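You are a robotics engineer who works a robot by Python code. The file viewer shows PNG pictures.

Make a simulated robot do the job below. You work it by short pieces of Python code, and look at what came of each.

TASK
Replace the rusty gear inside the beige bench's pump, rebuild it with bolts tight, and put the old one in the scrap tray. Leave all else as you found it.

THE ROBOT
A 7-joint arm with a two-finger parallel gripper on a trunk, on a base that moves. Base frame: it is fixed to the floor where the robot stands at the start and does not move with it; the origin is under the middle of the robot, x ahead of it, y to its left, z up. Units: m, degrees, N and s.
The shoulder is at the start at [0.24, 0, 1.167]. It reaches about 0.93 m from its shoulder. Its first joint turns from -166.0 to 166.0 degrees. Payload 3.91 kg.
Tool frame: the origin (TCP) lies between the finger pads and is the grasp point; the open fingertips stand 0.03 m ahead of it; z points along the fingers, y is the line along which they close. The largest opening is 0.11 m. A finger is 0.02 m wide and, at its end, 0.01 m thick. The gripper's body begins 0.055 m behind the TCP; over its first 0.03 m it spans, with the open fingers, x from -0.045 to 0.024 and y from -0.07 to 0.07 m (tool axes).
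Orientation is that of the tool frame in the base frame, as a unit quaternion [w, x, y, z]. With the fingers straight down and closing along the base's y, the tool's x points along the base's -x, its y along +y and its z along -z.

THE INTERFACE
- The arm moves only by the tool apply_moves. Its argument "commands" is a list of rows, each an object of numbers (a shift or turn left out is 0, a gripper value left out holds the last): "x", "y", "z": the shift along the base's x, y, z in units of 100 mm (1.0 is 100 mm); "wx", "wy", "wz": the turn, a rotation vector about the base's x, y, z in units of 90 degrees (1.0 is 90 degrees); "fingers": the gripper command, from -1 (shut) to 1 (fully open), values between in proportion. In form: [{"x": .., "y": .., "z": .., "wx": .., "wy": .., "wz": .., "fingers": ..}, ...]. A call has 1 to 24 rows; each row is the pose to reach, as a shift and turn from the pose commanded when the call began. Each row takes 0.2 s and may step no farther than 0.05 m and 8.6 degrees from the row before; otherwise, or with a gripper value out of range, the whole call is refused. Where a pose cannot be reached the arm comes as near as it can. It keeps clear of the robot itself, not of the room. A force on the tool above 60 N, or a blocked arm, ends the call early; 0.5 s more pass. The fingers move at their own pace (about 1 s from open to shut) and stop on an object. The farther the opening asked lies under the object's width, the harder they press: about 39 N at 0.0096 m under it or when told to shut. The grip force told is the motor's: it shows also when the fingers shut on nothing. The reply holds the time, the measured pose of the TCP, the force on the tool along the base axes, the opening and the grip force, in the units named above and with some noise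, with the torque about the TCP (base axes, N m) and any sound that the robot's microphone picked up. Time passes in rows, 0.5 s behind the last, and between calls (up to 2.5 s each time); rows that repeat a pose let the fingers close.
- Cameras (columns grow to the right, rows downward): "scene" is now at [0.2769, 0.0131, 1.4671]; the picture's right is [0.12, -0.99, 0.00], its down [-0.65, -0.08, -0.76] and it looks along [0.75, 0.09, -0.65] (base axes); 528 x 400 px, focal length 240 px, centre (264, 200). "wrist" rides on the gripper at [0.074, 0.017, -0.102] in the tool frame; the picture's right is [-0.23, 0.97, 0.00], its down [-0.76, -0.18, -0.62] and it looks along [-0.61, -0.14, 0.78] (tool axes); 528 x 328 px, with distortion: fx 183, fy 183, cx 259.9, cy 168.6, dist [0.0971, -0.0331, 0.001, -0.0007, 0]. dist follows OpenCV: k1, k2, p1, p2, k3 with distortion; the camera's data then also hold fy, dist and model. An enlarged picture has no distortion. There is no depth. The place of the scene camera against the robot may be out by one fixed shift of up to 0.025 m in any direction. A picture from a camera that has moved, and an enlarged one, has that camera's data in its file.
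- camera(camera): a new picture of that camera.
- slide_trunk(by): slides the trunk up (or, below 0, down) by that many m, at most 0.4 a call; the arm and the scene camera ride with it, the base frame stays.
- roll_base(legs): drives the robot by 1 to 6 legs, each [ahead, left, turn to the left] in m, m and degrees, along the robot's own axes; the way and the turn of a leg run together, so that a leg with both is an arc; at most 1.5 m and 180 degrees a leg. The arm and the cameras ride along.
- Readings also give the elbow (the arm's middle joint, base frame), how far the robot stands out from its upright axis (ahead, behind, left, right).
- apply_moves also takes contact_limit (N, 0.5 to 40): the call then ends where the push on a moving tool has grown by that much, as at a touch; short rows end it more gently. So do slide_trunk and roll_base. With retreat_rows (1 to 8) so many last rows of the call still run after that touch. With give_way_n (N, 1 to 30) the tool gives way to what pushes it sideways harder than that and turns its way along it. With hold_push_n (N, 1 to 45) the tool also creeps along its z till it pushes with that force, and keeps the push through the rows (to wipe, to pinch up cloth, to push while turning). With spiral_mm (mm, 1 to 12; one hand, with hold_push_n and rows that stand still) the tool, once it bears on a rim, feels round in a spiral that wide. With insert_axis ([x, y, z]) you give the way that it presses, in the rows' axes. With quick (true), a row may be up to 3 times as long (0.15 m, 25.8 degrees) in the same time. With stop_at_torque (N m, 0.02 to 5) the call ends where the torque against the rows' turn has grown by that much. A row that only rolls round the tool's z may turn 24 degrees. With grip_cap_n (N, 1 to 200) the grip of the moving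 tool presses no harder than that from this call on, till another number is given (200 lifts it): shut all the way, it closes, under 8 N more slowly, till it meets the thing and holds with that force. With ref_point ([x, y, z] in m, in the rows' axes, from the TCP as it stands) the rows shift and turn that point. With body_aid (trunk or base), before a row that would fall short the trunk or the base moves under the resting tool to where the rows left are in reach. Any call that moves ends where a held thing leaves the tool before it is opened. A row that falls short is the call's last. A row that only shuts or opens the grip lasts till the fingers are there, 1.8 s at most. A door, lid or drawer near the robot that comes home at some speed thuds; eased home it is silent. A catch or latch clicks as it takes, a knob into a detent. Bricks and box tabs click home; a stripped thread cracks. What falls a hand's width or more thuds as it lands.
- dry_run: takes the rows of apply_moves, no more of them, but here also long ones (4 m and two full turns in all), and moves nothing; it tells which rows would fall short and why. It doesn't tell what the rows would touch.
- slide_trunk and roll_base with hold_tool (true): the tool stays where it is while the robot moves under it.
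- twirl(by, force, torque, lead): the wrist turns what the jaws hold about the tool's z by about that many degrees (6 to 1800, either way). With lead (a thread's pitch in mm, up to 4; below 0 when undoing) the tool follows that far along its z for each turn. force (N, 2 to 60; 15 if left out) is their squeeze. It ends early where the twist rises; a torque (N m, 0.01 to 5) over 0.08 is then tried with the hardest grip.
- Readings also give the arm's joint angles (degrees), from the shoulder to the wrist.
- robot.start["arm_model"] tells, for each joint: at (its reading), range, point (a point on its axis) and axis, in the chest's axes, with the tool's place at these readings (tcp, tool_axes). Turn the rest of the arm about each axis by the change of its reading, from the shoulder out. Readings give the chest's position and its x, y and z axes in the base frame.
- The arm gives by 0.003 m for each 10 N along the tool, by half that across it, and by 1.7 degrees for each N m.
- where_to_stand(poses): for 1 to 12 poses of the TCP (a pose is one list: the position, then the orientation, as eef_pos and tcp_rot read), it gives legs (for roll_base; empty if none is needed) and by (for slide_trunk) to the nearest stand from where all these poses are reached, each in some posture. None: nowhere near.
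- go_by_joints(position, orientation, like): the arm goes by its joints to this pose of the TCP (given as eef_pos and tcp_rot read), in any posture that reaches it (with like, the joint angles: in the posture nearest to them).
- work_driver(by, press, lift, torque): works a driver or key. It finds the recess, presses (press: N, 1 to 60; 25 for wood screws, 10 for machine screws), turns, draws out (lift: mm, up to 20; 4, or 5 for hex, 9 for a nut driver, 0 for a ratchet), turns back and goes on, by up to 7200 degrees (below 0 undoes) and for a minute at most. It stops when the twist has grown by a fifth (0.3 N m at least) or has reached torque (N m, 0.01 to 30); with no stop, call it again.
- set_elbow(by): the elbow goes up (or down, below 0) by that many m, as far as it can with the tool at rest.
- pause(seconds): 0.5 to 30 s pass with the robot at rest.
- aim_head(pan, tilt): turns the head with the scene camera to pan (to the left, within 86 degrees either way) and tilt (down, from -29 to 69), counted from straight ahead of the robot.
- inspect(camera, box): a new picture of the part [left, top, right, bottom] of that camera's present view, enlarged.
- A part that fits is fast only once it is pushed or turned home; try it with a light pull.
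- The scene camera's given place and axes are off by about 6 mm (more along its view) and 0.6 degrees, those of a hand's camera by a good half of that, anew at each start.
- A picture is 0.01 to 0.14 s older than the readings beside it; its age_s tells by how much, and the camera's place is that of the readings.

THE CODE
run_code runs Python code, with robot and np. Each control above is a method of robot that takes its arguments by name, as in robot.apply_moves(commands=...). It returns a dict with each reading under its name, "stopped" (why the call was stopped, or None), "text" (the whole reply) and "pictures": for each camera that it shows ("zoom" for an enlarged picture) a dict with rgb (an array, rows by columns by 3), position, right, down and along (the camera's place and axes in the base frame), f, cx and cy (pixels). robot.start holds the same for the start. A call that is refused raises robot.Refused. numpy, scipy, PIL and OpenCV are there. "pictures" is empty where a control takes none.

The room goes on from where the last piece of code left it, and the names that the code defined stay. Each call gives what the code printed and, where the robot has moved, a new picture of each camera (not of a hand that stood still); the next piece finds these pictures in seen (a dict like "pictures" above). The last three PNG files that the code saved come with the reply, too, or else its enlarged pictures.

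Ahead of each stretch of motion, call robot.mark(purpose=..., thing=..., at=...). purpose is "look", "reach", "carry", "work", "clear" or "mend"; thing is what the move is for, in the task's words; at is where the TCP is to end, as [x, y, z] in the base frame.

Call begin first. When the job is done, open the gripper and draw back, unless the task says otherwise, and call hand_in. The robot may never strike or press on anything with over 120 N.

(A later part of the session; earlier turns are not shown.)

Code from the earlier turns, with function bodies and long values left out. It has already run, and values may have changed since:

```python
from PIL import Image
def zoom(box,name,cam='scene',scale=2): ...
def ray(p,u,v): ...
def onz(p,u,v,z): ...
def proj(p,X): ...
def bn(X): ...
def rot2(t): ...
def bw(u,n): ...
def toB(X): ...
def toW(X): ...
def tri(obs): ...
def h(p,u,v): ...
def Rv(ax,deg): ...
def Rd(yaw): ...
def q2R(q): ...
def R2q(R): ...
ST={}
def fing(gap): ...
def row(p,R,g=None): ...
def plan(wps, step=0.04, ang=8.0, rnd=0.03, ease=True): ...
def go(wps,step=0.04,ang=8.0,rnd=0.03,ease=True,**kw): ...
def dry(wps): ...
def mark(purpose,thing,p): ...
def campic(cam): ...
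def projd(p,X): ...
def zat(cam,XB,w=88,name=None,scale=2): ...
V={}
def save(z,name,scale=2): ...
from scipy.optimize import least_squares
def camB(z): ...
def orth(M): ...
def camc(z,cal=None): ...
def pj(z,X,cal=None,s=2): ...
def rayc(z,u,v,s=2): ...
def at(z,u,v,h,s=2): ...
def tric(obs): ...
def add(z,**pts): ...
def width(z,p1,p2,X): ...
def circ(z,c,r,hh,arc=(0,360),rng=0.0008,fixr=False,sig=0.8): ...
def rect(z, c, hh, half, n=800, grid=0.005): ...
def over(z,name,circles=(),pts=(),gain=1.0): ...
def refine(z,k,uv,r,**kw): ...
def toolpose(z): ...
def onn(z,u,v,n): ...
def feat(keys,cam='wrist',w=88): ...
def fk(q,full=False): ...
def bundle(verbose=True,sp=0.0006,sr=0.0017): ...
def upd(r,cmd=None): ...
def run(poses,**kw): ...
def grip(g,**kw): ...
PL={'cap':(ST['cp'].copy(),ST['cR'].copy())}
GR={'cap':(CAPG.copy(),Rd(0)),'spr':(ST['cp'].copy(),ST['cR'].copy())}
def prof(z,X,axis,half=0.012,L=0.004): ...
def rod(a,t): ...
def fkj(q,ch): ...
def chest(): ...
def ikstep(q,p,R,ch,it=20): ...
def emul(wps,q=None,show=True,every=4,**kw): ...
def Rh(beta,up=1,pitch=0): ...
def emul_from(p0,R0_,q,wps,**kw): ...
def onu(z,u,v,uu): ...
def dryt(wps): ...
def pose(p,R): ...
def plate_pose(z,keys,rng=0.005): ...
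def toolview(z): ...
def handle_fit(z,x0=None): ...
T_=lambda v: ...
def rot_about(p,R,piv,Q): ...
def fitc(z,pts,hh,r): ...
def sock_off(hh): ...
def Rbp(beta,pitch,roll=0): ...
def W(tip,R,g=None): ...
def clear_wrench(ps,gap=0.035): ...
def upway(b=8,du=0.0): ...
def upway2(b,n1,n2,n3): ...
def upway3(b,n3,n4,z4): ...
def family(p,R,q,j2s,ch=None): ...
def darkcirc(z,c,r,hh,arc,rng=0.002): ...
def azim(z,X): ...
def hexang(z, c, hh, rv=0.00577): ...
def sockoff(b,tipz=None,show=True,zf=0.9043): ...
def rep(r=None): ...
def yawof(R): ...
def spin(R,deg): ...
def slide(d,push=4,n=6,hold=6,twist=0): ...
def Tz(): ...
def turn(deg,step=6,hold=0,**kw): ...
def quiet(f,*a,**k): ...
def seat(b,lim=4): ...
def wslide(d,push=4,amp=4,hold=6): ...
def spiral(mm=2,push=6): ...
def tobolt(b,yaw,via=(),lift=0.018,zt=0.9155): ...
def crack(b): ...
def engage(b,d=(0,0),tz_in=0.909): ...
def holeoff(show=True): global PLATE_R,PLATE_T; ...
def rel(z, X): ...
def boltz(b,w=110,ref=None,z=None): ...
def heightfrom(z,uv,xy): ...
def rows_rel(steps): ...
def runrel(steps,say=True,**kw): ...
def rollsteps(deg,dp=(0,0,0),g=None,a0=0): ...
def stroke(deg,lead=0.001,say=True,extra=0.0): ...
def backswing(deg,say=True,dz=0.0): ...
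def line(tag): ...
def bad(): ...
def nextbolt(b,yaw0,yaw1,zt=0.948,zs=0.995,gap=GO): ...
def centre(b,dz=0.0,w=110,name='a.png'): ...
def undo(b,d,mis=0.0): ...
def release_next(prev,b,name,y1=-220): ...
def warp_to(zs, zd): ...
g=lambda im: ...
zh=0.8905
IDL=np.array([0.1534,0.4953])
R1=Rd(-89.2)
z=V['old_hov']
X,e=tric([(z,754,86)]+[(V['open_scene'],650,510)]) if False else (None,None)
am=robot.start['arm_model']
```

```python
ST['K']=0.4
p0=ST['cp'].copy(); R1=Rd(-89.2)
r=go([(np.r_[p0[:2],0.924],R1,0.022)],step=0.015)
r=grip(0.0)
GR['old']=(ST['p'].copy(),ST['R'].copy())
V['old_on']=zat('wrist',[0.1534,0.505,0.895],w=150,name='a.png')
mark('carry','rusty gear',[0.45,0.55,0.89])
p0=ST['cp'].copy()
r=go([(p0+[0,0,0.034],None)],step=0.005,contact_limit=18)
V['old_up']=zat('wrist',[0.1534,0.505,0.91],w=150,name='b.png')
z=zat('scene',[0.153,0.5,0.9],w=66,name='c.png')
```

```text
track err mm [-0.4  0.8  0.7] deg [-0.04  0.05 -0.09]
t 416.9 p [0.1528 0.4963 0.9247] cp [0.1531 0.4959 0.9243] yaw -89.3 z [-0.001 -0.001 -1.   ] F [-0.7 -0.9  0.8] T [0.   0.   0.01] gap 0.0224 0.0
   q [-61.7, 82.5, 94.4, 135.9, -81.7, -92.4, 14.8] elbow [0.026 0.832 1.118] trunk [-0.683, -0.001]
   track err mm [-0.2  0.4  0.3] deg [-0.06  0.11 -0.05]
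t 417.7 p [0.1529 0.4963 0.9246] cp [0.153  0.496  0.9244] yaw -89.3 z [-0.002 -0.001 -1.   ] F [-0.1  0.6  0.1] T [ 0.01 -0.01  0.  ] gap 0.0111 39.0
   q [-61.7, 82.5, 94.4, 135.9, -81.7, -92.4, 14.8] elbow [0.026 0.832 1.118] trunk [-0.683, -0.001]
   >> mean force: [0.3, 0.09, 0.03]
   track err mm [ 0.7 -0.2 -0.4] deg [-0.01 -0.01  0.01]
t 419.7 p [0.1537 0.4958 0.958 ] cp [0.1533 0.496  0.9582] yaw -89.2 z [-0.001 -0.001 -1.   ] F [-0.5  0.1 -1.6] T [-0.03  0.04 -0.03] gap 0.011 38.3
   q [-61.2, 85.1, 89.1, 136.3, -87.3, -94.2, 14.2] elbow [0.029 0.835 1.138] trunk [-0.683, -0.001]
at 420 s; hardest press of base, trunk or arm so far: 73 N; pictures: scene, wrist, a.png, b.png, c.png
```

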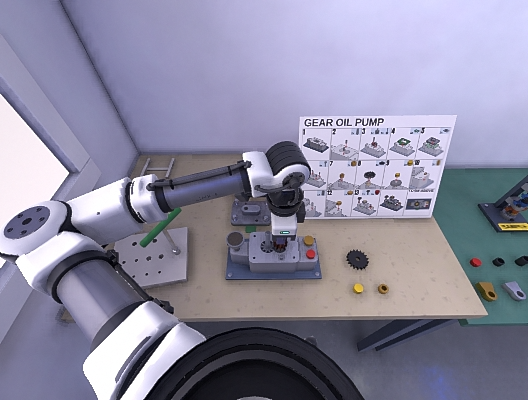

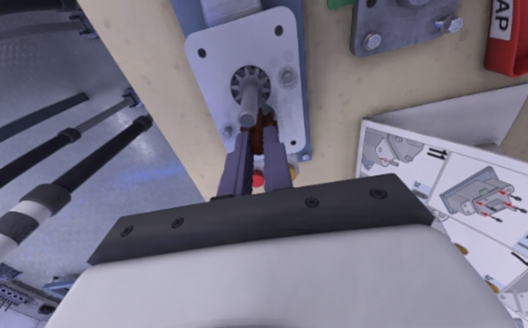

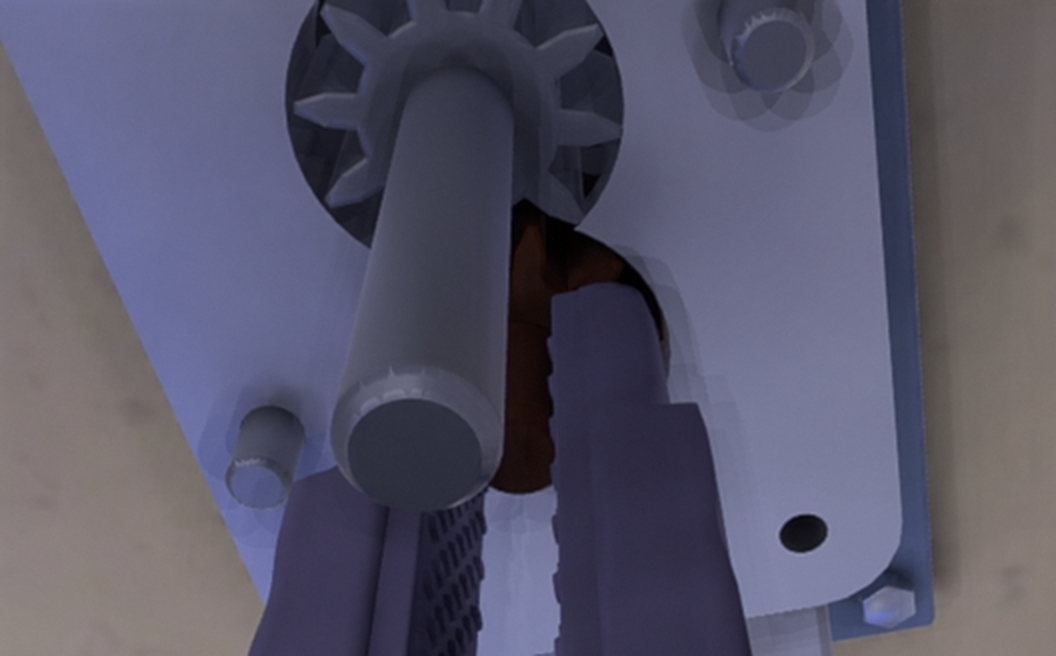

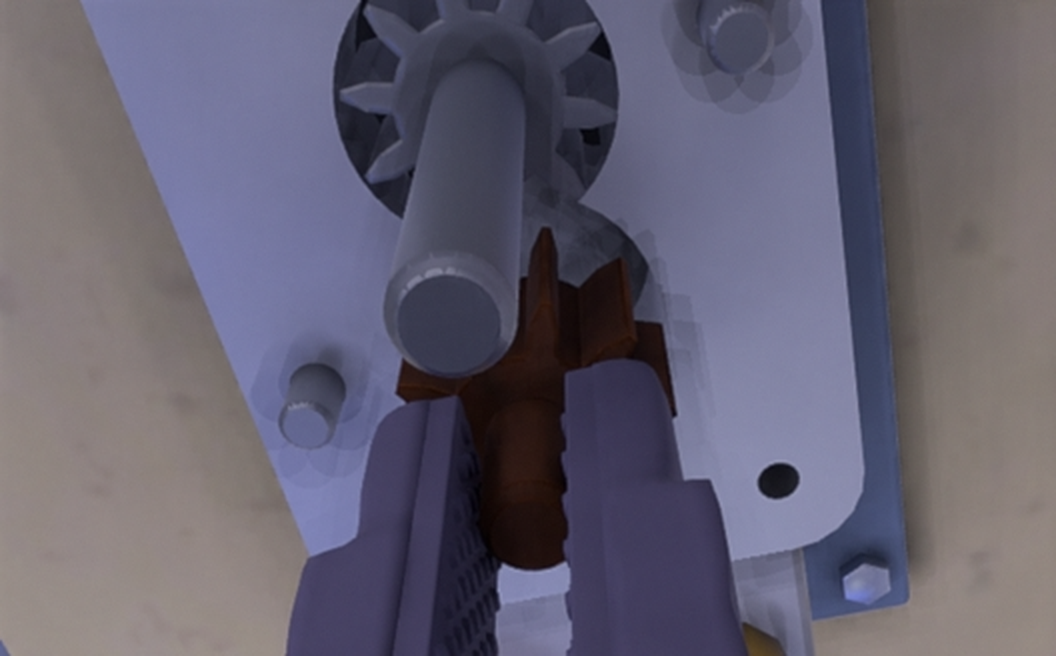

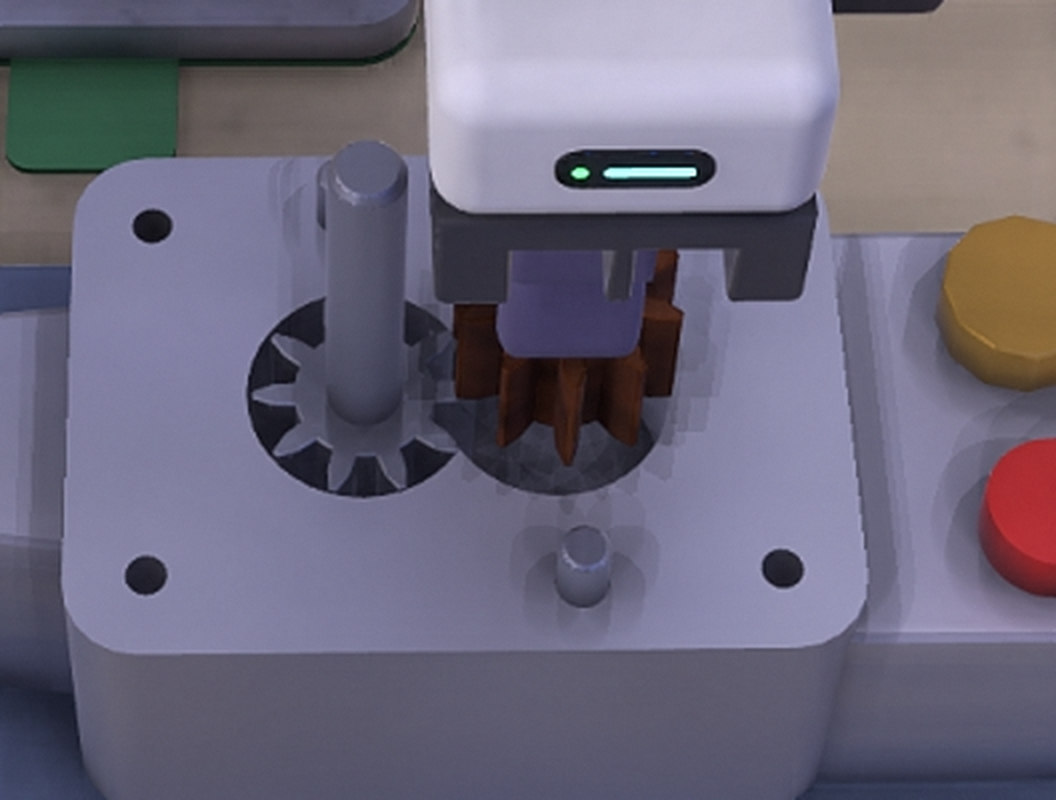

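```python
R1=Rd(-89.2)
wps=[([0.1535,0.4955,1.03],R1),([0.27,0.535,1.03],R1),([0.445,0.56,0.97],R1),([0.445,0.56,0.902],R1)]
print(dryt(wps))
r=go(wps,step=0.035,rnd=0.03)
V['tray_hov']=zoom([0,0,528,328],'a.png','wrist')
V['pocket_s']=zat('scene',[0.153,0.505,0.89],w=44,name='b.png')
z=zat('scene',[0.45,0.55,0.86],w=110,name='c.png')
```

```text
every row is in reach
   track err mm [ 0.3 -0.2  2.3] deg [-0.02  0.04 -0.12]
t 423.0 p [0.4453 0.5598 0.9043] cp [0.4451 0.5599 0.9029] yaw -89.3 z [-0.001 -0.    -1.   ] F [-0.5  0.1 -1.6] T [-0.02  0.02  0.03] gap 0.011 39.0
   q [-38.1, 82.7, 89.2, 71.3, -82.8, -88.4, 55.9] elbow [0.125 0.729 1.126] trunk [-0.683, -0.001]
at 423 s; hardest press of base, trunk or arm so far: 73 N; pictures: scene, wrist, a.png, b.png, c.png
```

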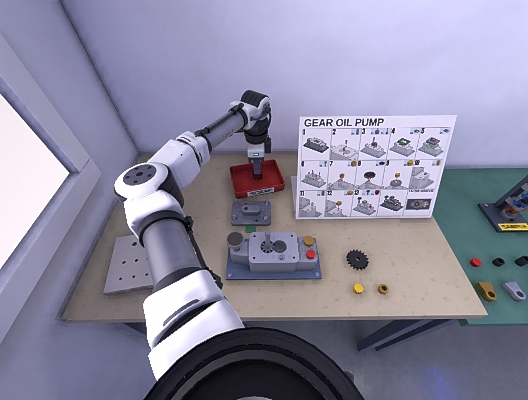

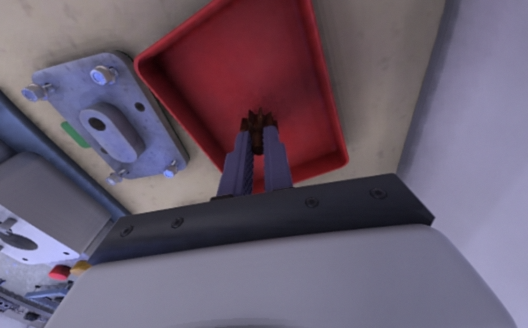

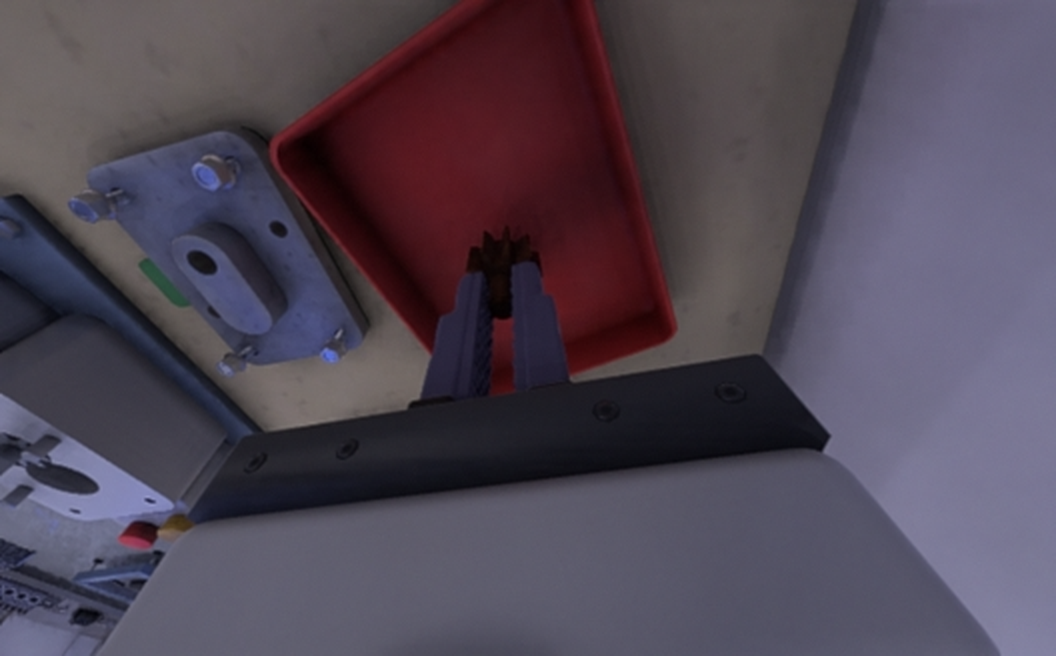

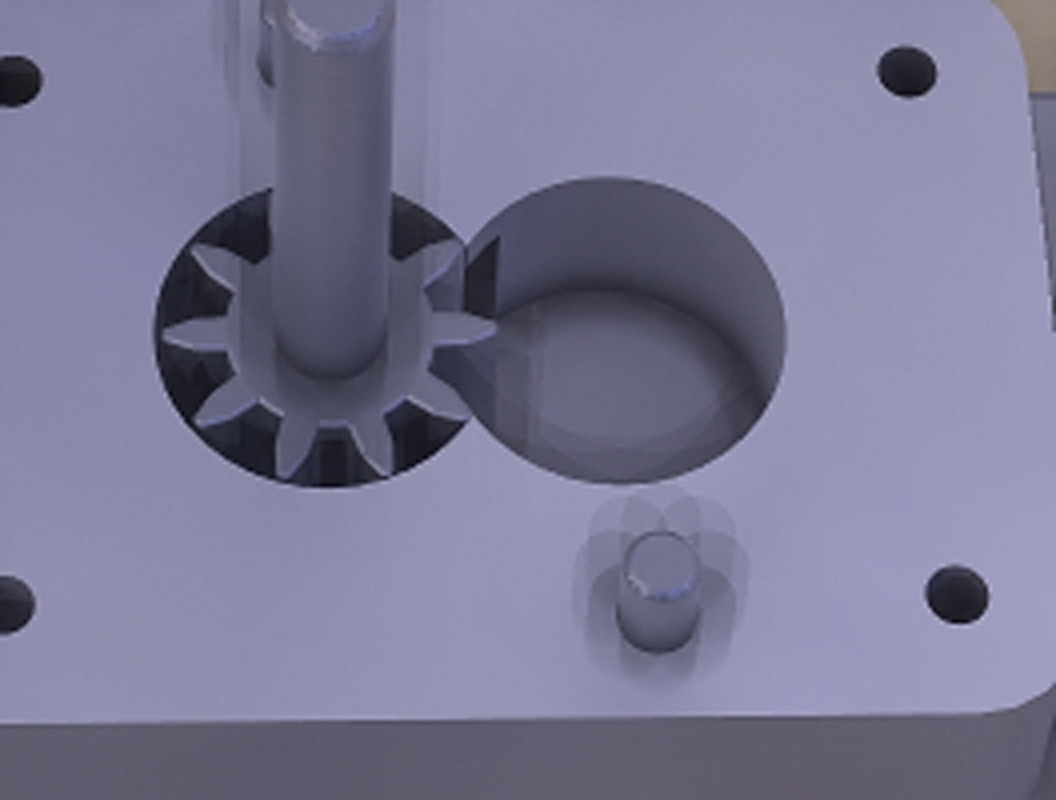

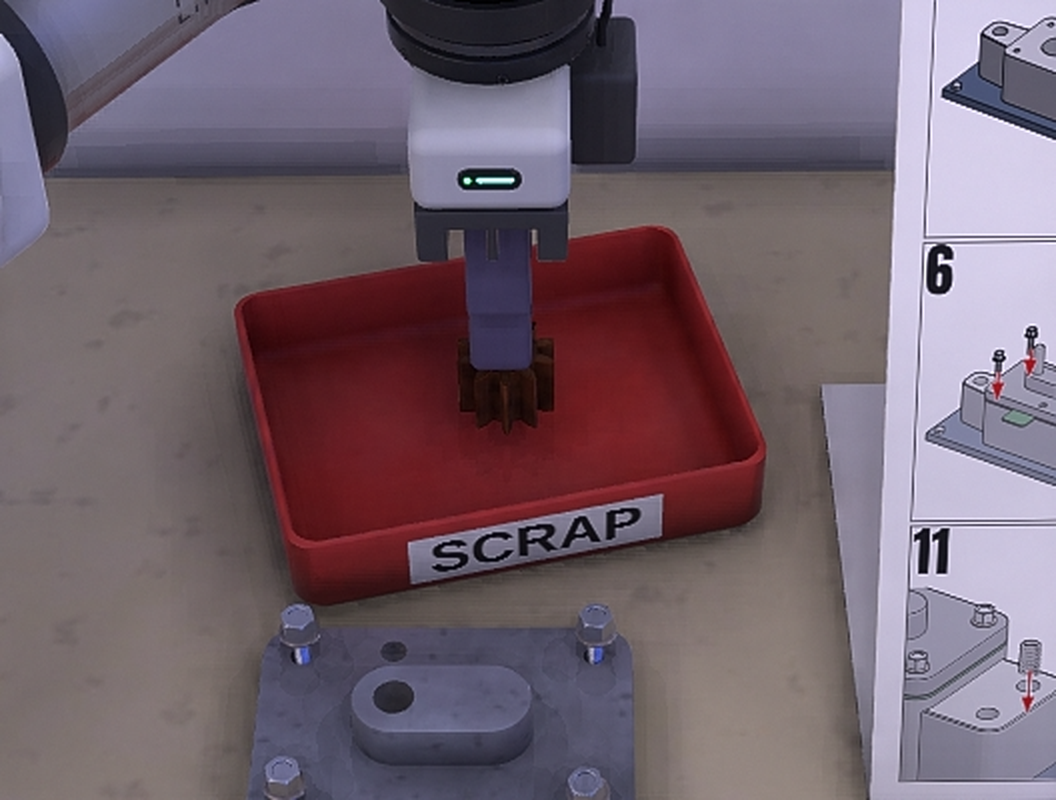

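```python
p0=ST['cp'].copy()
r=go([(np.r_[p0[:2],0.880],None)],step=0.005,contact_limit=3)
print(r['stopped'])
mark('clear','rusty gear',[0.445,0.56,0.94])
r=grip(0.034)
PL['old']=(ST['p'].copy(),ST['R'].copy())
z=zat('scene',[0.45,0.55,0.86],w=88,name='c.png')
```

```text
t 424.8 p [0.445  0.5608 0.8848] cp [0.4451 0.5599 0.8848] yaw -89.3 z [-0.  0. -1.] F [ 0.1  1.  -1.8] T [-0.01 -0.04  0.01] gap 0.011 38.8
   q [-37.9, 80.9, 89.8, 70.4, -81.3, -87.2, 56.5] elbow [0.128 0.725 1.113] trunk [-0.684, -0.002]
   >> stopped in row 6: the force on the tool changed by as much as was asked; the commanded pose now lies on the row's line, as far along as the tool got
stopped in row 6: the force on the tool changed by as much as was asked; the commanded pose now lies on the row's line, as far along as the tool got
   track err mm [0.4 1.2 0.9] deg [-0.04  0.02 -0.02]
t 426.0 p [0.4455 0.5611 0.8857] cp [0.4453 0.5604 0.8852] yaw -89.3 z [-0.001 -0.001 -1.   ] F [ 0.2 -1.   0.2] T [-0.02  0.   -0.04] gap 0.0337 0.1
   q [-37.9, 80.9, 89.7, 70.5, -81.4, -87.3, 56.4] elbow [0.127 0.728 1.111] trunk [-0.684, -0.002]
   >> mean force: [0.1, -0.09, -0.45]
at 426 s; hardest press of base, trunk or arm so far: 73 N; pictures: scene, wrist, c.png
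```

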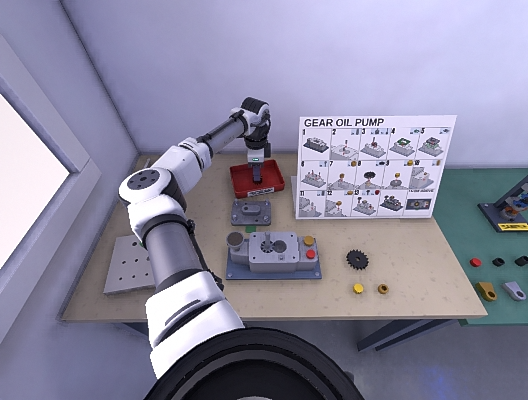

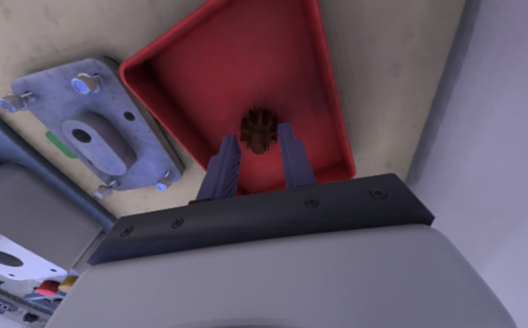

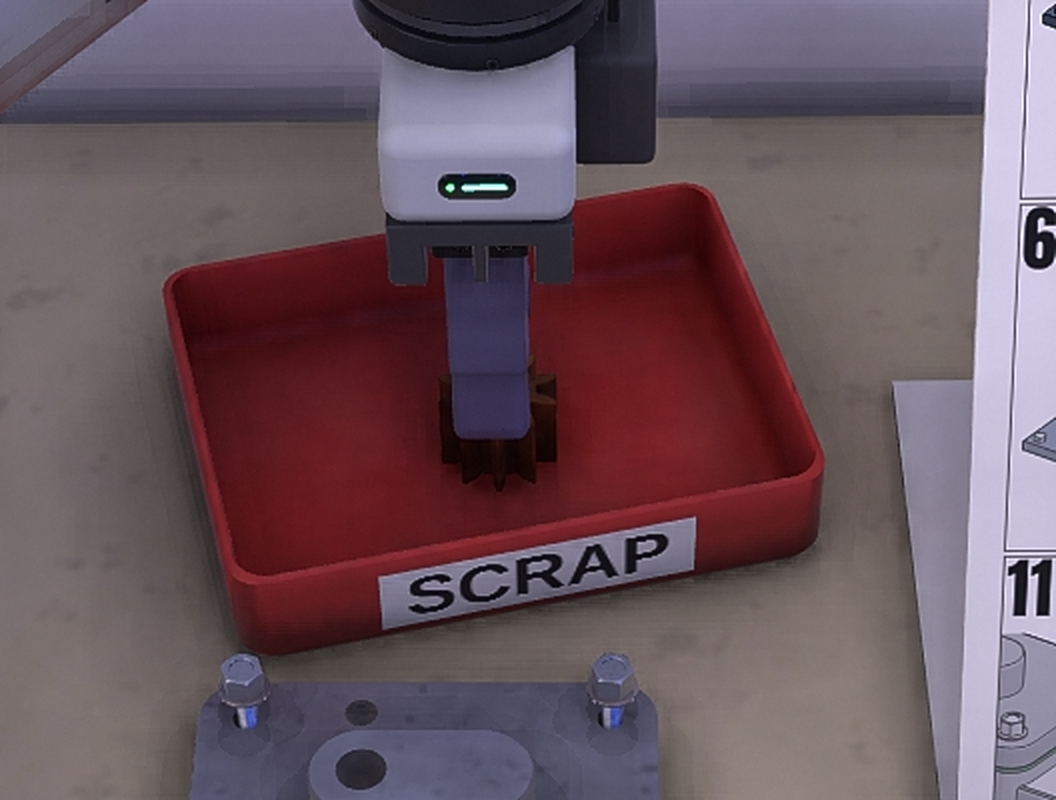

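```python
for k in ['w2_a','w2_b','w2_c','w3_f']:
    z=V[k]; print(k,z['f'],z['cx'],z['cy'],camc(z)[0] if 'cam' in z else None)
ims=[V[k]['rgb'] for k in ['w2_a','w2_b','w2_c','w3_f']]
Image.fromarray(np.vstack([np.hstack(ims[:2]),np.hstack(ims[2:])])).save('a.png')
```

```text
w2_a 579.2 263.3 337.1 [0.0763 0.5475 1.1308]
w2_b 664.1 468.0 393.5 [0.0763 0.5475 1.1308]
w2_c 589.3 98.5 452.8 [0.0763 0.5475 1.1308]
w3_f 658.0 349.4 437.5 [0.0799 0.5434 1.0853]
at 426 s; hardest press of base, trunk or arm so far: 73 N; pictures: a.png
```

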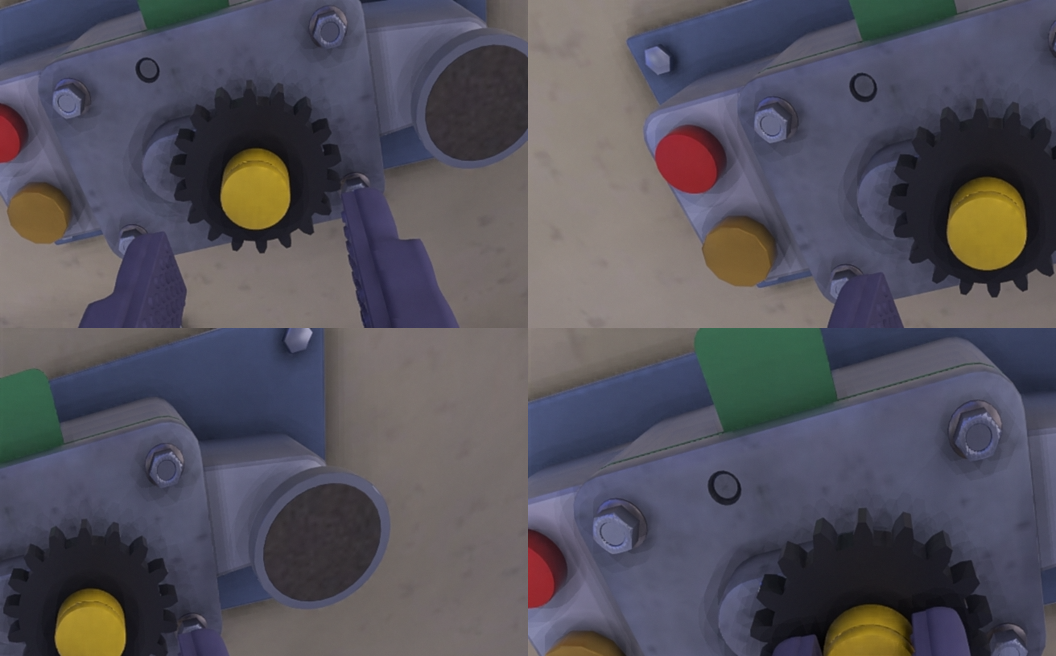

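```python
def boxpts(x,y,z,n=4):
    g=np.array(np.meshgrid(np.linspace(*x,n),np.linspace(*y,n*2),np.linspace(*z,n))).reshape(3,-1).T; return np.c_[g,np.zeros(len(g))]
HAND=np.vstack([boxpts((-0.01,0.01),(-0.026,0.026),(-0.055,0.03)),boxpts((-0.024,0.024),(-0.07,0.07),(-0.12,-0.055)),boxpts((-0.047,-0.024),(-0.04,0.04),(-0.128,-0.065)),
   [[0.078,0.017,-0.112,0.025],[0.05,0.017,-0.12,0.02]],[[0,0,z_,0.04] for z_ in np.linspace(-0.12,-0.2,6)],[[0,0,-0.205,0.052]]])
B0=np.array([0.284,0.44,0.8225]); Bv=np.array([0.149,0,0.2625]); Bl=np.linalg.norm(Bv); Be=Bv/Bl
def dboard(P):
    d=P-B0; s=np.clip(d@Be,0,Bl); uu=np.clip(d[:,1],-0.42,0); return np.linalg.norm(d-s[:,None]*Be-uu[:,None]*np.array([0,1,0]),axis=1)-0.005
def clear(p,R,pts):
    H=p+HAND[:,:3]@R.T; r=HAND[:,3]
    t=np.linspace(0,1,16)[:,None]; Fa=pts[5]*(1-t)+pts[3]*t; fr=0.04+0.02*t[:,0]
    return dict(hb=(dboard(H)-r).min(),fb=(dboard(Fa)-fr).min(),wall=(0.605-H[:,0]-r).min(),low=(H[128:,2]-r[128:]).min())
def Rt(az,el,up=1):
    a,e=np.radians(az),np.radians(el); zz=np.array([np.cos(e)*np.cos(a),np.cos(e)*np.sin(a),-np.sin(e)]); x=up*np.array([np.sin(e)*np.cos(a),np.sin(e)*np.sin(a),np.cos(e)])
    return np.array([x,np.cross(zz,x),zz]).T
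def gpose(c,zf,az,el,up,s=0.008):
    R=Rt(az,el,up); e=np.radians(el); h=0.004+s*np.sin(e)+0.01*np.cos(e)
    return np.r_[c,zf+h]-R[:,2]*(0.03-s),R
NG=np.array([0.550,0.3535]); q0=np.array(ST['r']['joint angles'])
for up in (-1,1):
  for el in (80,75,65,55,45,35):
    for az in (0,-15,-30,-40,-50,-60,-70):
        p,R=gpose(NG,0.8485,az,el,up)
        o=emul([([0.45,0.55,0.98],None),(p,R)],show=False); q,e,pts=o[-1]
        c=clear(p,R,pts); m=min(c['hb'],c['fb'],c['wall'])
        if m>0.004: print(up,el,az,'err %.3f'%e,{k:round(v,3) for k,v in c.items()},q.round(),'reach %.3f'%np.linalg.norm(pts[5]-pts[1]))
```

```text
-1 55 -60 err 0.000 {'hb': np.float64(0.01), 'fb': np.float64(0.005), 'wall': np.float64(0.007), 'low': np.float64(0.905)} [-20.  71.  75.  53. -86. -60.  35.] reach 0.675
-1 45 -60 err 0.000 {'hb': np.float64(0.024), 'fb': np.float64(0.028), 'wall': np.float64(0.013), 'low': np.float64(0.88)} [-25.  66.  73.  58. -87. -53.  39.] reach 0.663
-1 35 -50 err 0.000 {'hb': np.float64(0.013), 'fb': np.float64(0.025), 'wall': np.float64(0.027), 'low': np.float64(0.853)} [-31.  60.  74.  69. -78. -41.  26.] reach 0.633
-1 35 -60 err 0.000 {'hb': np.float64(0.042), 'fb': np.float64(0.049), 'wall': np.float64(0.019), 'low': np.float64(0.853)} [-27.  60.  69.  61. -91. -48.  47.] reach 0.657
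-1 35 -70 err 0.000 {'hb': np.float64(0.068), 'fb': np.float64(0.063), 'wall': np.float64(0.006), 'low': np.float64(0.853)} [ -22.   63.   64.   48. -101.  -57.   64.] reach 0.686
1 55 -60 err 0.748 {'hb': np.float64(0.01), 'fb': np.float64(0.03), 'wall': np.float64(0.007), 'low': np.float64(0.909)} [-24.  72.  79.  55. -85. -58. 172.] reach 0.671
1 45 -60 err 0.822 {'hb': np.float64(0.024), 'fb': np.float64(0.061), 'wall': np.float64(0.013), 'low': np.float64(0.894)} [-30.  66.  77.  61. -86. -50. 172.] reach 0.657
1 35 -50 err 0.458 {'hb': np.float64(0.013), 'fb': np.float64(0.069), 'wall': np.float64(0.027), 'low': np.float64(0.877)} [-38.  74.  96.  71. -85. -25. 172.] reach 0.626
1 35 -60 err 0.954 {'hb': np.float64(0.042), 'fb': np.float64(0.09), 'wall': np.float64(0.019), 'low': np.float64(0.877)} [-35.  58.  73.  64. -86. -44. 172.] reach 0.647
1 35 -70 err 1.259 {'hb': np.float64(0.068), 'fb': np.float64(0.081), 'wall': np.float64(0.006), 'low': np.float64(0.877)} [-22.  55.  52.  52. -87. -62. 172.] reach 0.678
at 426 s; hardest press of base, trunk or arm so far: 73 N; pictures: none, as the robot has not moved
```

```python
z=V['ng1']
tips=[(166,70),(237,25)]
top=[(322,257),(402,211),(527,187),(623,177),(665,207),(637,245),(433,321),(358,318),(328,287)]
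P=np.array([at(z,u,v,0.8485)[:2] for u,v in top]); s=least_squares(lambda x:np.linalg.norm(P-x[:2],axis=1)-x[2],[0.55,0.353,0.017],x_scale=0.001); print(s.x,s.fun*1e3)
ang=np.degrees(np.arctan2(*(P-s.x[:2]).T[::-1])); print(ang.round(1),(ang%36).round(1))
print([at(z,u,v,0.8225)[:2] for u,v in tips],P[:2])
print('stub top',heightfrom(z,(647,441),s.x[:2]))
for el in (45,50):
  for az2 in (-160,-170,-180,-190):
    p,R=gpose(NG,0.8485,-60,el,-1); p2,R2=gpose(IDL,0.8905,az2,el,-1)
    wps=[([0.45,0.55,0.98],Rt(-70,60,-1)),(p,R),(p+[-0.07,0.2,0.08],R),([0.33,0.6,1.02],Rt(-100,el,-1)),(p2+[0.03,0,0.09],R2),(p2,R2)]
    o=emul(wps,show=False); q,e,pts=o[-1]
    print(el,az2,'err %.4f'%max(x[1] for x in o),q.round(),'elbow',pts[3].round(3),{k:round(float(v),3) for k,v in clear(p2,R2,pts).items()})
    print('    ',dryt([(p2,R2)]))
```

```text
[0.5448 0.3612 0.0161] [ 0.9708  1.2256 -1.2997  0.3582 -0.     -0.2145  0.8687 -0.2269 -1.6822]
[ 173.   138.1   98.4   65.7   26.2   -5.6  -82.9 -114.9 -157. ] [29.  30.1 26.4 29.7 26.2 30.4 25.1 29.1 23. ]
[array([0.5325, 0.3572]), array([0.5369, 0.3663])] [[0.5279 0.3633]
 [0.5319 0.3728]]
stub top (np.float64(0.8684878763707099), np.float64(0.5712652093949419))
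45 -160 err 0.0000 [ -56.   64.   86.  106. -111. -114.  100.] elbow [0.034 0.785 1.016] {'hb': 0.072, 'fb': 0.106, 'wall': 0.249, 'low': 0.922}
     every row is in reach
45 -170 err 0.0000 [ -52.   69.   89.  104. -113. -115.  108.] elbow [0.058 0.78  1.044] {'hb': 0.048, 'fb': 0.083, 'wall': 0.242, 'low': 0.922}
     every row is in reach
45 -180 err 0.0000 [ -48.   74.   93.  103. -114. -115.  116.] elbow [0.08  0.771 1.072] {'hb': 0.029, 'fb': 0.065, 'wall': 0.239, 'low': 0.922}
     every row is in reach
45 -190 err 0.0000 [ -45.   79.   96.  103. -114. -114.  124.] elbow [0.099 0.759 1.099] {'hb': 0.021, 'fb': 0.056, 'wall': 0.242, 'low': 0.922}
     every row is in reach
50 -160 err 0.0000 [ -57.   65.   86.  109. -108. -113.   99.] elbow [0.031 0.791 1.021] {'hb': 0.076, 'fb': 0.116, 'wall': 0.262, 'low': 0.935}
     every row is in reach
50 -170 err 0.0000 [ -53.   68.   88.  108. -108. -114.  106.] elbow [0.052 0.783 1.039] {'hb': 0.053, 'fb': 0.096, 'wall': 0.256, 'low': 0.935}
     every row is in reach
50 -180 err 0.0000 [ -50.   73.   91.  107. -109. -115.  114.] elbow [0.071 0.776 1.063] {'hb': 0.037, 'fb': 0.082, 'wall': 0.254, 'low': 0.935}
     every row is in reach
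50 -190 err 0.0000 [ -47.   77.   94.  107. -109. -115.  122.] elbow [0.089 0.766 1.087] {'hb': 0.03, 'fb': 0.075, 'wall': 0.256, 'low': 0.935}
     every row is in reach
at 426 s; hardest press of base, trunk or arm so far: 73 N; pictures: scene, wrist
```

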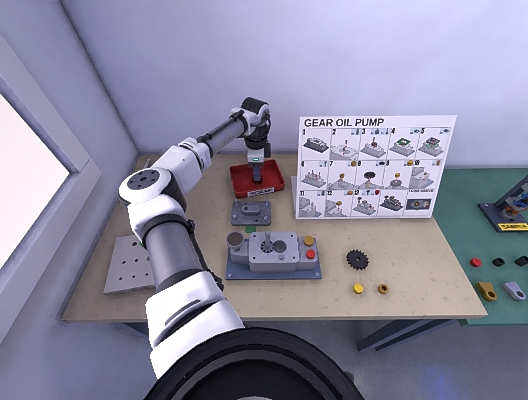

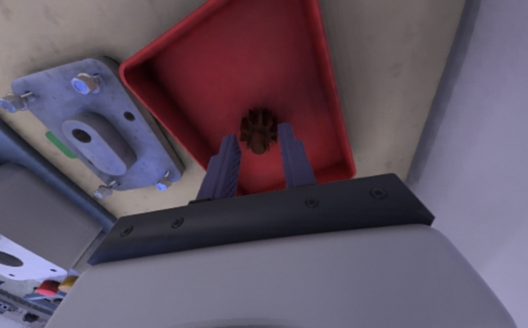

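```python
NG=np.array([0.5495,0.3545]); ZF=0.8462
WH=[np.array([0.165,0.7725,0.975])+s_*np.array([np.cos(np.radians(-30)),np.sin(np.radians(-30)),0]) for s_ in np.linspace(-0.07,0.07,9)]
def wr_clear(pts):
    t=np.linspace(0,1,16)[:,None]; A=np.vstack([pts[5]*(1-t)+pts[3]*t,pts[3]*(1-t)+pts[1]*t]); r=np.r_[0.04+0.025*t[:,0],0.065+0*t[:,0]]
    return min((np.linalg.norm(A-w,axis=1)-r).min() for w in WH)-0.012
el=47
p,R=gpose(NG,ZF,-60,el,-1); p2,R2=gpose(IDL,0.890,-180,el,-1)
for j2 in (81,95,105):
    qs=quiet(family,ST['cp'],ST['cR'],ST['r']['joint angles'],np.linspace(81,j2,5))[-1]
    wps=[([0.45,0.55,0.98],Rt(-70,60,-1)),(p,R),(p+[-0.07,0.2,0.08],R),([0.33,0.6,1.02],Rt(-100,el,-1)),(p2+[0.03,0,0.09],R2),(p2,R2)]
    print('start',qs.round())
    for k in (2,6):
        o=emul(wps[:k],q=qs,show=False); q,e,pts=o[-1]
        print('  ',k,'err %.4f'%max(x[1] for x in o),q.round(),'elbow',pts[3].round(3),{k_:round(float(v),3) for k_,v in clear(*wps[k-1],pts).items()},'wrench %.3f'%min(wr_clear(x[2]) for x in o),'j2max',max(x[0][1] for x in o).round())
family(p2,R2,q,[80,90,100,105]);
```

```text
start [-38.  81.  90.  71. -82. -87.  56.]
   2 err 0.0000 [-24.  67.  74.  57. -87. -54.  38.] elbow [0.145 0.642 1.042] {'hb': 0.022, 'fb': 0.025, 'wall': 0.012, 'low': 0.883} wrench 0.037 j2max 81.0
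   6 err 0.0000 [ -49.   74.   92.  105. -112. -115.  115.] elbow [0.076 0.773 1.068] {'hb': 0.032, 'fb': 0.071, 'wall': 0.245, 'low': 0.926} wrench 0.011 j2max 86.0
start [ -36.   95.  110.   71. -102.  -73.   57.]
   2 err 0.0000 [ -25.   79.   96.   57. -111.  -42.   41.] elbow [0.158 0.654 1.101] {'hb': 0.022, 'fb': 0.026, 'wall': 0.012, 'low': 0.883} wrench 0.083 j2max 95.0
   6 err 0.0000 [ -49.   79.   96.  105. -115. -110.  117.] elbow [0.083 0.777 1.098] {'hb': 0.032, 'fb': 0.071, 'wall': 0.245, 'low': 0.926} wrench 0.051 j2max 95.0
start [ -30.  105.  127.   71. -120.  -62.   61.]
   2 err 0.0000 [ -23.   88.  113.   57. -135.  -35.   49.] elbow [0.168 0.644 1.147] {'hb': 0.022, 'fb': 0.024, 'wall': 0.012, 'low': 0.883} wrench 0.121 j2max 106.0
   6 err 0.0000 [ -47.   90.  105.  105. -123.  -99.  123.] elbow [0.096 0.773 1.165] {'hb': 0.032, 'fb': 0.071, 'wall': 0.245, 'low': 0.926} wrench 0.108 j2max 106.0
80 [ -48.6   80.    96.8  104.7 -115.7 -108.7  117.9] elbow [0.084 0.777 1.104]
90 [ -46.7   90.   104.5  104.7 -122.4  -99.8  123. ] elbow [0.095 0.774 1.162]
100 [ -43.3  100.   113.   104.7 -130.   -91.2  129.3] elbow [0.106 0.756 1.22 ]
105 [ -40.9  105.   117.8  104.7 -134.3  -87.1  133. ] elbow [0.11  0.742 1.248]
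at 426 s; hardest press of base, trunk or arm so far: 73 N; pictures: none, as the robot has not moved
```

```python
def sweep(wps,q=None,**kw):
    ps=plan(wps,**kw); o=emul(wps,q=q,show=False,**kw); C=[clear(p_,R_,x[2]) for (p_,R_,g_),x in zip(ps,o)]
    print('rows',len(ps),{k:round(float(min(c[k] for c in C)),3) for k in C[0]},'wrench %.3f'%min(wr_clear(x[2]) for x in o),'err %.4f'%max(x[1] for x in o),'q',o[-1][0].round(),'j2max',max(x[0][1] for x in o).round())
    return o,C
p,R=gpose(NG,ZF,-60,47,-1); print(p)
for off in ([-0.03,0.06,0.045],[-0.025,0.07,0.04],[-0.03,0.08,0.04]):
    pre=p+off
    wps=[([0.445,0.56,0.925],None,0.034),([0.47,0.53,0.95],Rt(-75,68,-1)),(pre,R)]
    o,C=sweep(wps); print(np.round([c['hb'] for c in C],3))
# how far the wall is
z=V['tray_hov']; z['cam']='wrist'
print([at(z,u,v,0.8225).round(3) for u,v in [(858,2),(810,170),(768,345)]])
```

```text
[0.542  0.3675 0.879 ]
rows 9 {'hb': 0.013, 'fb': 0.064, 'wall': 0.042, 'low': 0.928} wrench 0.032 err 0.0000 q [-36.  68.  74.  71. -87. -60.  34.] j2max 83.0
[0.067 0.067 0.067 0.065 0.061 0.042 0.029 0.017 0.013]
rows 9 {'hb': 0.024, 'fb': 0.075, 'wall': 0.037, 'low': 0.923} wrench 0.031 err 0.0000 q [-36.  68.  74.  69. -88. -60.  36.] j2max 83.0
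[0.067 0.067 0.067 0.065 0.062 0.046 0.036 0.027 0.024]
rows 9 {'hb': 0.029, 'fb': 0.079, 'wall': 0.042, 'low': 0.923} wrench 0.027 err 0.0000 q [-37.  68.  74.  71. -88. -60.  36.] j2max 83.0
[0.067 0.067 0.067 0.065 0.062 0.048 0.039 0.031 0.029]
[array([0.596, 0.622, 0.822]), array([0.596, 0.563, 0.822]), array([0.6  , 0.453, 0.822])]
at 426 s; hardest press of base, trunk or arm so far: 73 N; pictures: none, as the robot has not moved
```

```python
p,R=gpose(NG,ZF,-60,47,-1)
mark('reach','new gear',p)
r=robot.set_elbow(by=0.08); upd(r); rep()
pre=p+[-0.028,0.075,0.04]
wps=[([0.445,0.56,0.925],None,0.034),([0.47,0.53,0.95],Rt(-75,68,-1),0.03),(pre,R)]
o,C=sweep(wps)
if not r['stopped'] and ST['r']['joint angles'][1]<104:
    r=go(wps,step=0.025,ang=6,rnd=0.02)
    V['ng2w']=zoom([0,0,528,328],'a.png','wrist')
    V['ng2']=zat('wrist',[*NG,0.85],w=110,name='b.png')
    z=zat('scene',[0.45,0.48,1.0],w=130,name='c.png')
```

```text
t 427.1 p [0.4458 0.5608 0.8848] cp [0.4458 0.5608 0.8848] yaw -89.3 z [-0.001  0.    -1.   ] F [ 0.4 -1.  -0.7] T [ 0.02 -0.   -0.03] gap 0.0337 0.0
   q [-35.5, 94.7, 109.7, 70.5, -101.4, -73.2, 56.6] elbow [0.133 0.717 1.187] trunk [-0.684, -0.002]
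rows 9 {'hb': 0.026, 'fb': 0.079, 'wall': 0.04, 'low': 0.923} wrench 0.073 err 0.0000 q [ -38.   83.   96.   70. -111.  -45.   39.] j2max 97.0
   track err mm [-0.3 -2.7  1.1] deg [-0.06 -0.24  0.  ]
t 429.9 p [0.5137 0.4397 0.9201] cp [0.5139 0.4414 0.9194] yaw -60.0 z [ 0.344 -0.591 -0.729] F [ 0.8  0.4 -0.3] T [0.   0.04 0.02] gap 0.0297 0.1
   q [-37.9, 83.0, 96.1, 70.3, -111.2, -44.9, 39.2] elbow [0.126 0.73  1.124] trunk [-0.684, -0.002]
at 430 s; hardest press of base, trunk or arm so far: 73 N; pictures: scene, wrist, a.png, b.png, c.png
```

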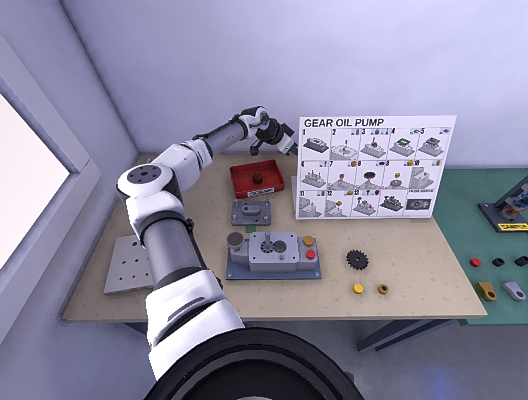

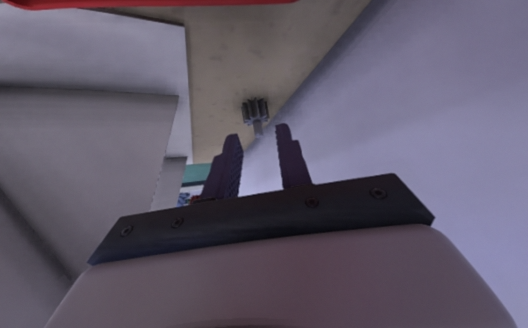

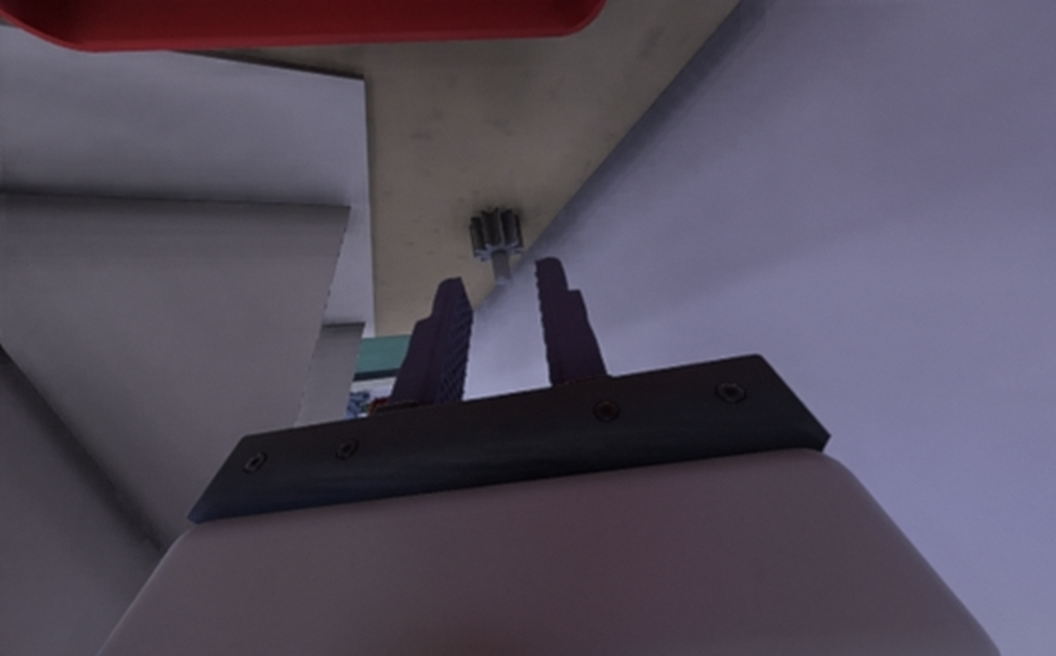

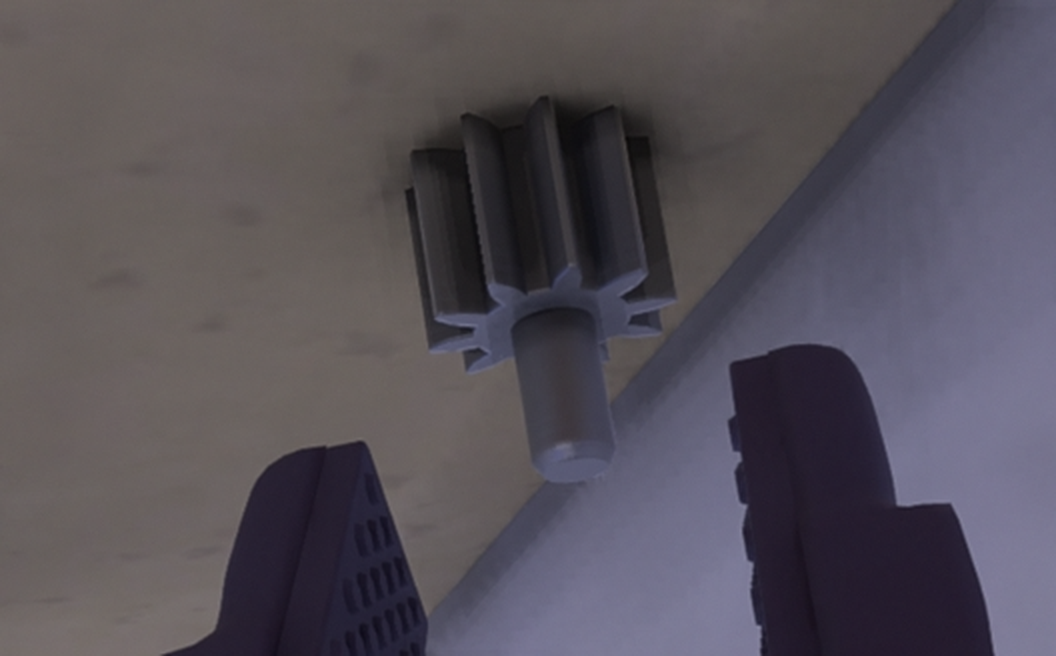

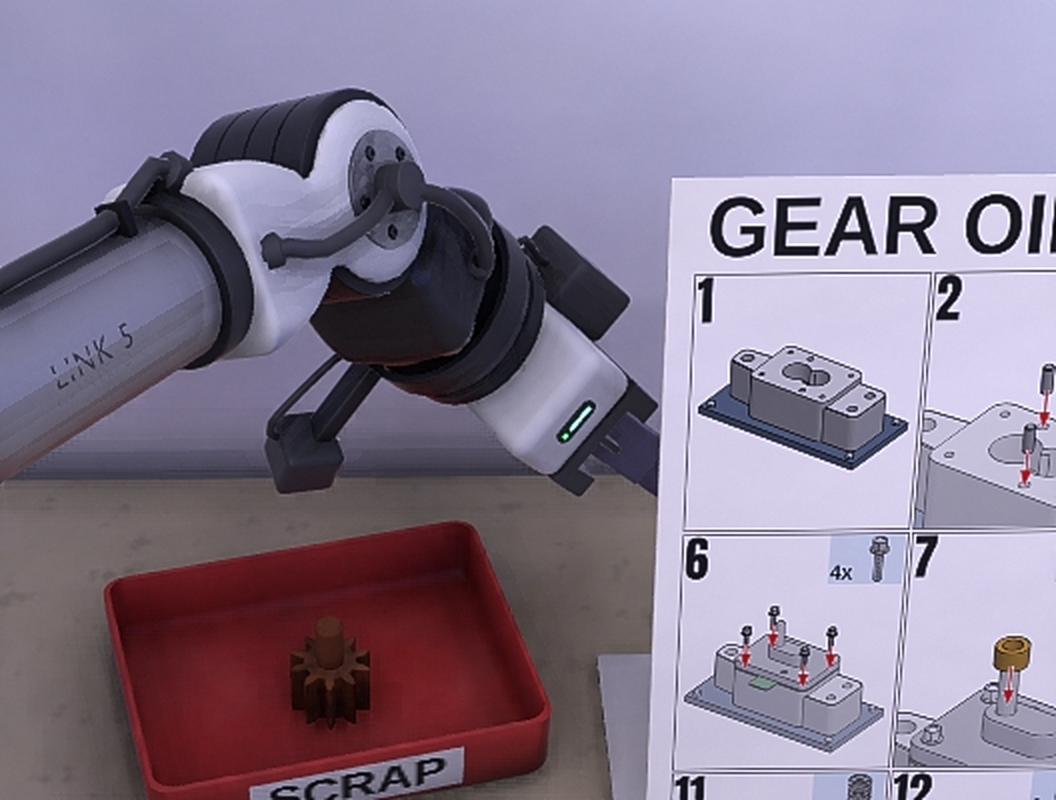

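```python
z=V['ng2w']; z['cam']='wrist'
g0=at(z,350,206,0.8255); g1=at(z,2,192,0.8255); print('gusset bottom',g0,g1)
print('gusset back edge',[onu(z,u,v,g0[1]).round(3) for u,v in [(325,310),(296,425)]])
print('gusset/board line',[onu(z,u,v,g0[1]).round(3) for u,v in [(2,345),(160,545)]])
print('foot corner',at(z,364,78,0.8255),at(z,374,335,0.8255),'2nd gusset',at(z,364,323,0.8255))
print('table edge',[at(z,u,v,0.8225).round(3) for u,v in [(738,2),(600,162),(545,228)]])
z=V['ng2']
bot=[(406,191),(412,151),(464,114),(545,96),(615,106),(649,138)]
top=[(429,350),(436,319),(493,290),(573,266),(645,271),(676,299),(661,332),(470,373)]
def gearfit(obs,x0):
    # obs: (picture,list of px,is_top); x: centre, radius, phase, z bottom, z top
    def res(x):
        out=[]
        for z_,pts,tp in obs:
            a=np.radians(x[3]+36*np.arange(10)); T=np.stack([x[0]+x[2]*np.cos(a),x[1]+x[2]*np.sin(a),np.full(10,x[5] if tp else x[4])],1); uv=pj(z_,T)
            for q_ in pts:
                d=uv-q_; out+=list(d[np.linalg.norm(d,axis=1).argmin()])
        return np.r_[out,(x[4]-x0[4])*3000]
    s=least_squares(res,x0,x_scale=[1e-3,1e-3,1e-3,1,1e-3,1e-3]); return s.x,np.abs(s.fun).max(),s.fun.std()
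x,mx,sd=gearfit([(z,bot,0),(z,top,1)],[0.5495,0.3545,0.0172,27,0.8225,0.8462]); print(x,mx,sd)
print('stub top',heightfrom(z,(575,470),x[:2]))
GX=x
```

```text
gusset bottom [0.4666 0.3593 0.8255] [0.3296 0.3574 0.8255]
gusset back edge [array([0.45 , 0.359, 0.885]), array([0.433, 0.359, 0.941])]
gusset/board line [array([0.334, 0.359, 0.893]), array([0.383, 0.359, 0.981])]
foot corner [0.4755 0.4421 0.8255] [0.4809 0.0401 0.8255] 2nd gusset [0.4692 0.1071 0.8255]
table edge [array([0.599, 0.494, 0.822]), array([0.6  , 0.411, 0.822]), array([0.601, 0.337, 0.822])]
[ 0.5577  0.3446  0.0174 28.6145  0.8225  0.8466] 5.276175653122664 1.3367587246270027
stub top (np.float64(0.8676046081559962), np.float64(0.19208708508339306))
at 430 s; hardest press of base, trunk or arm so far: 73 N; pictures: none, as the robot has not moved
```

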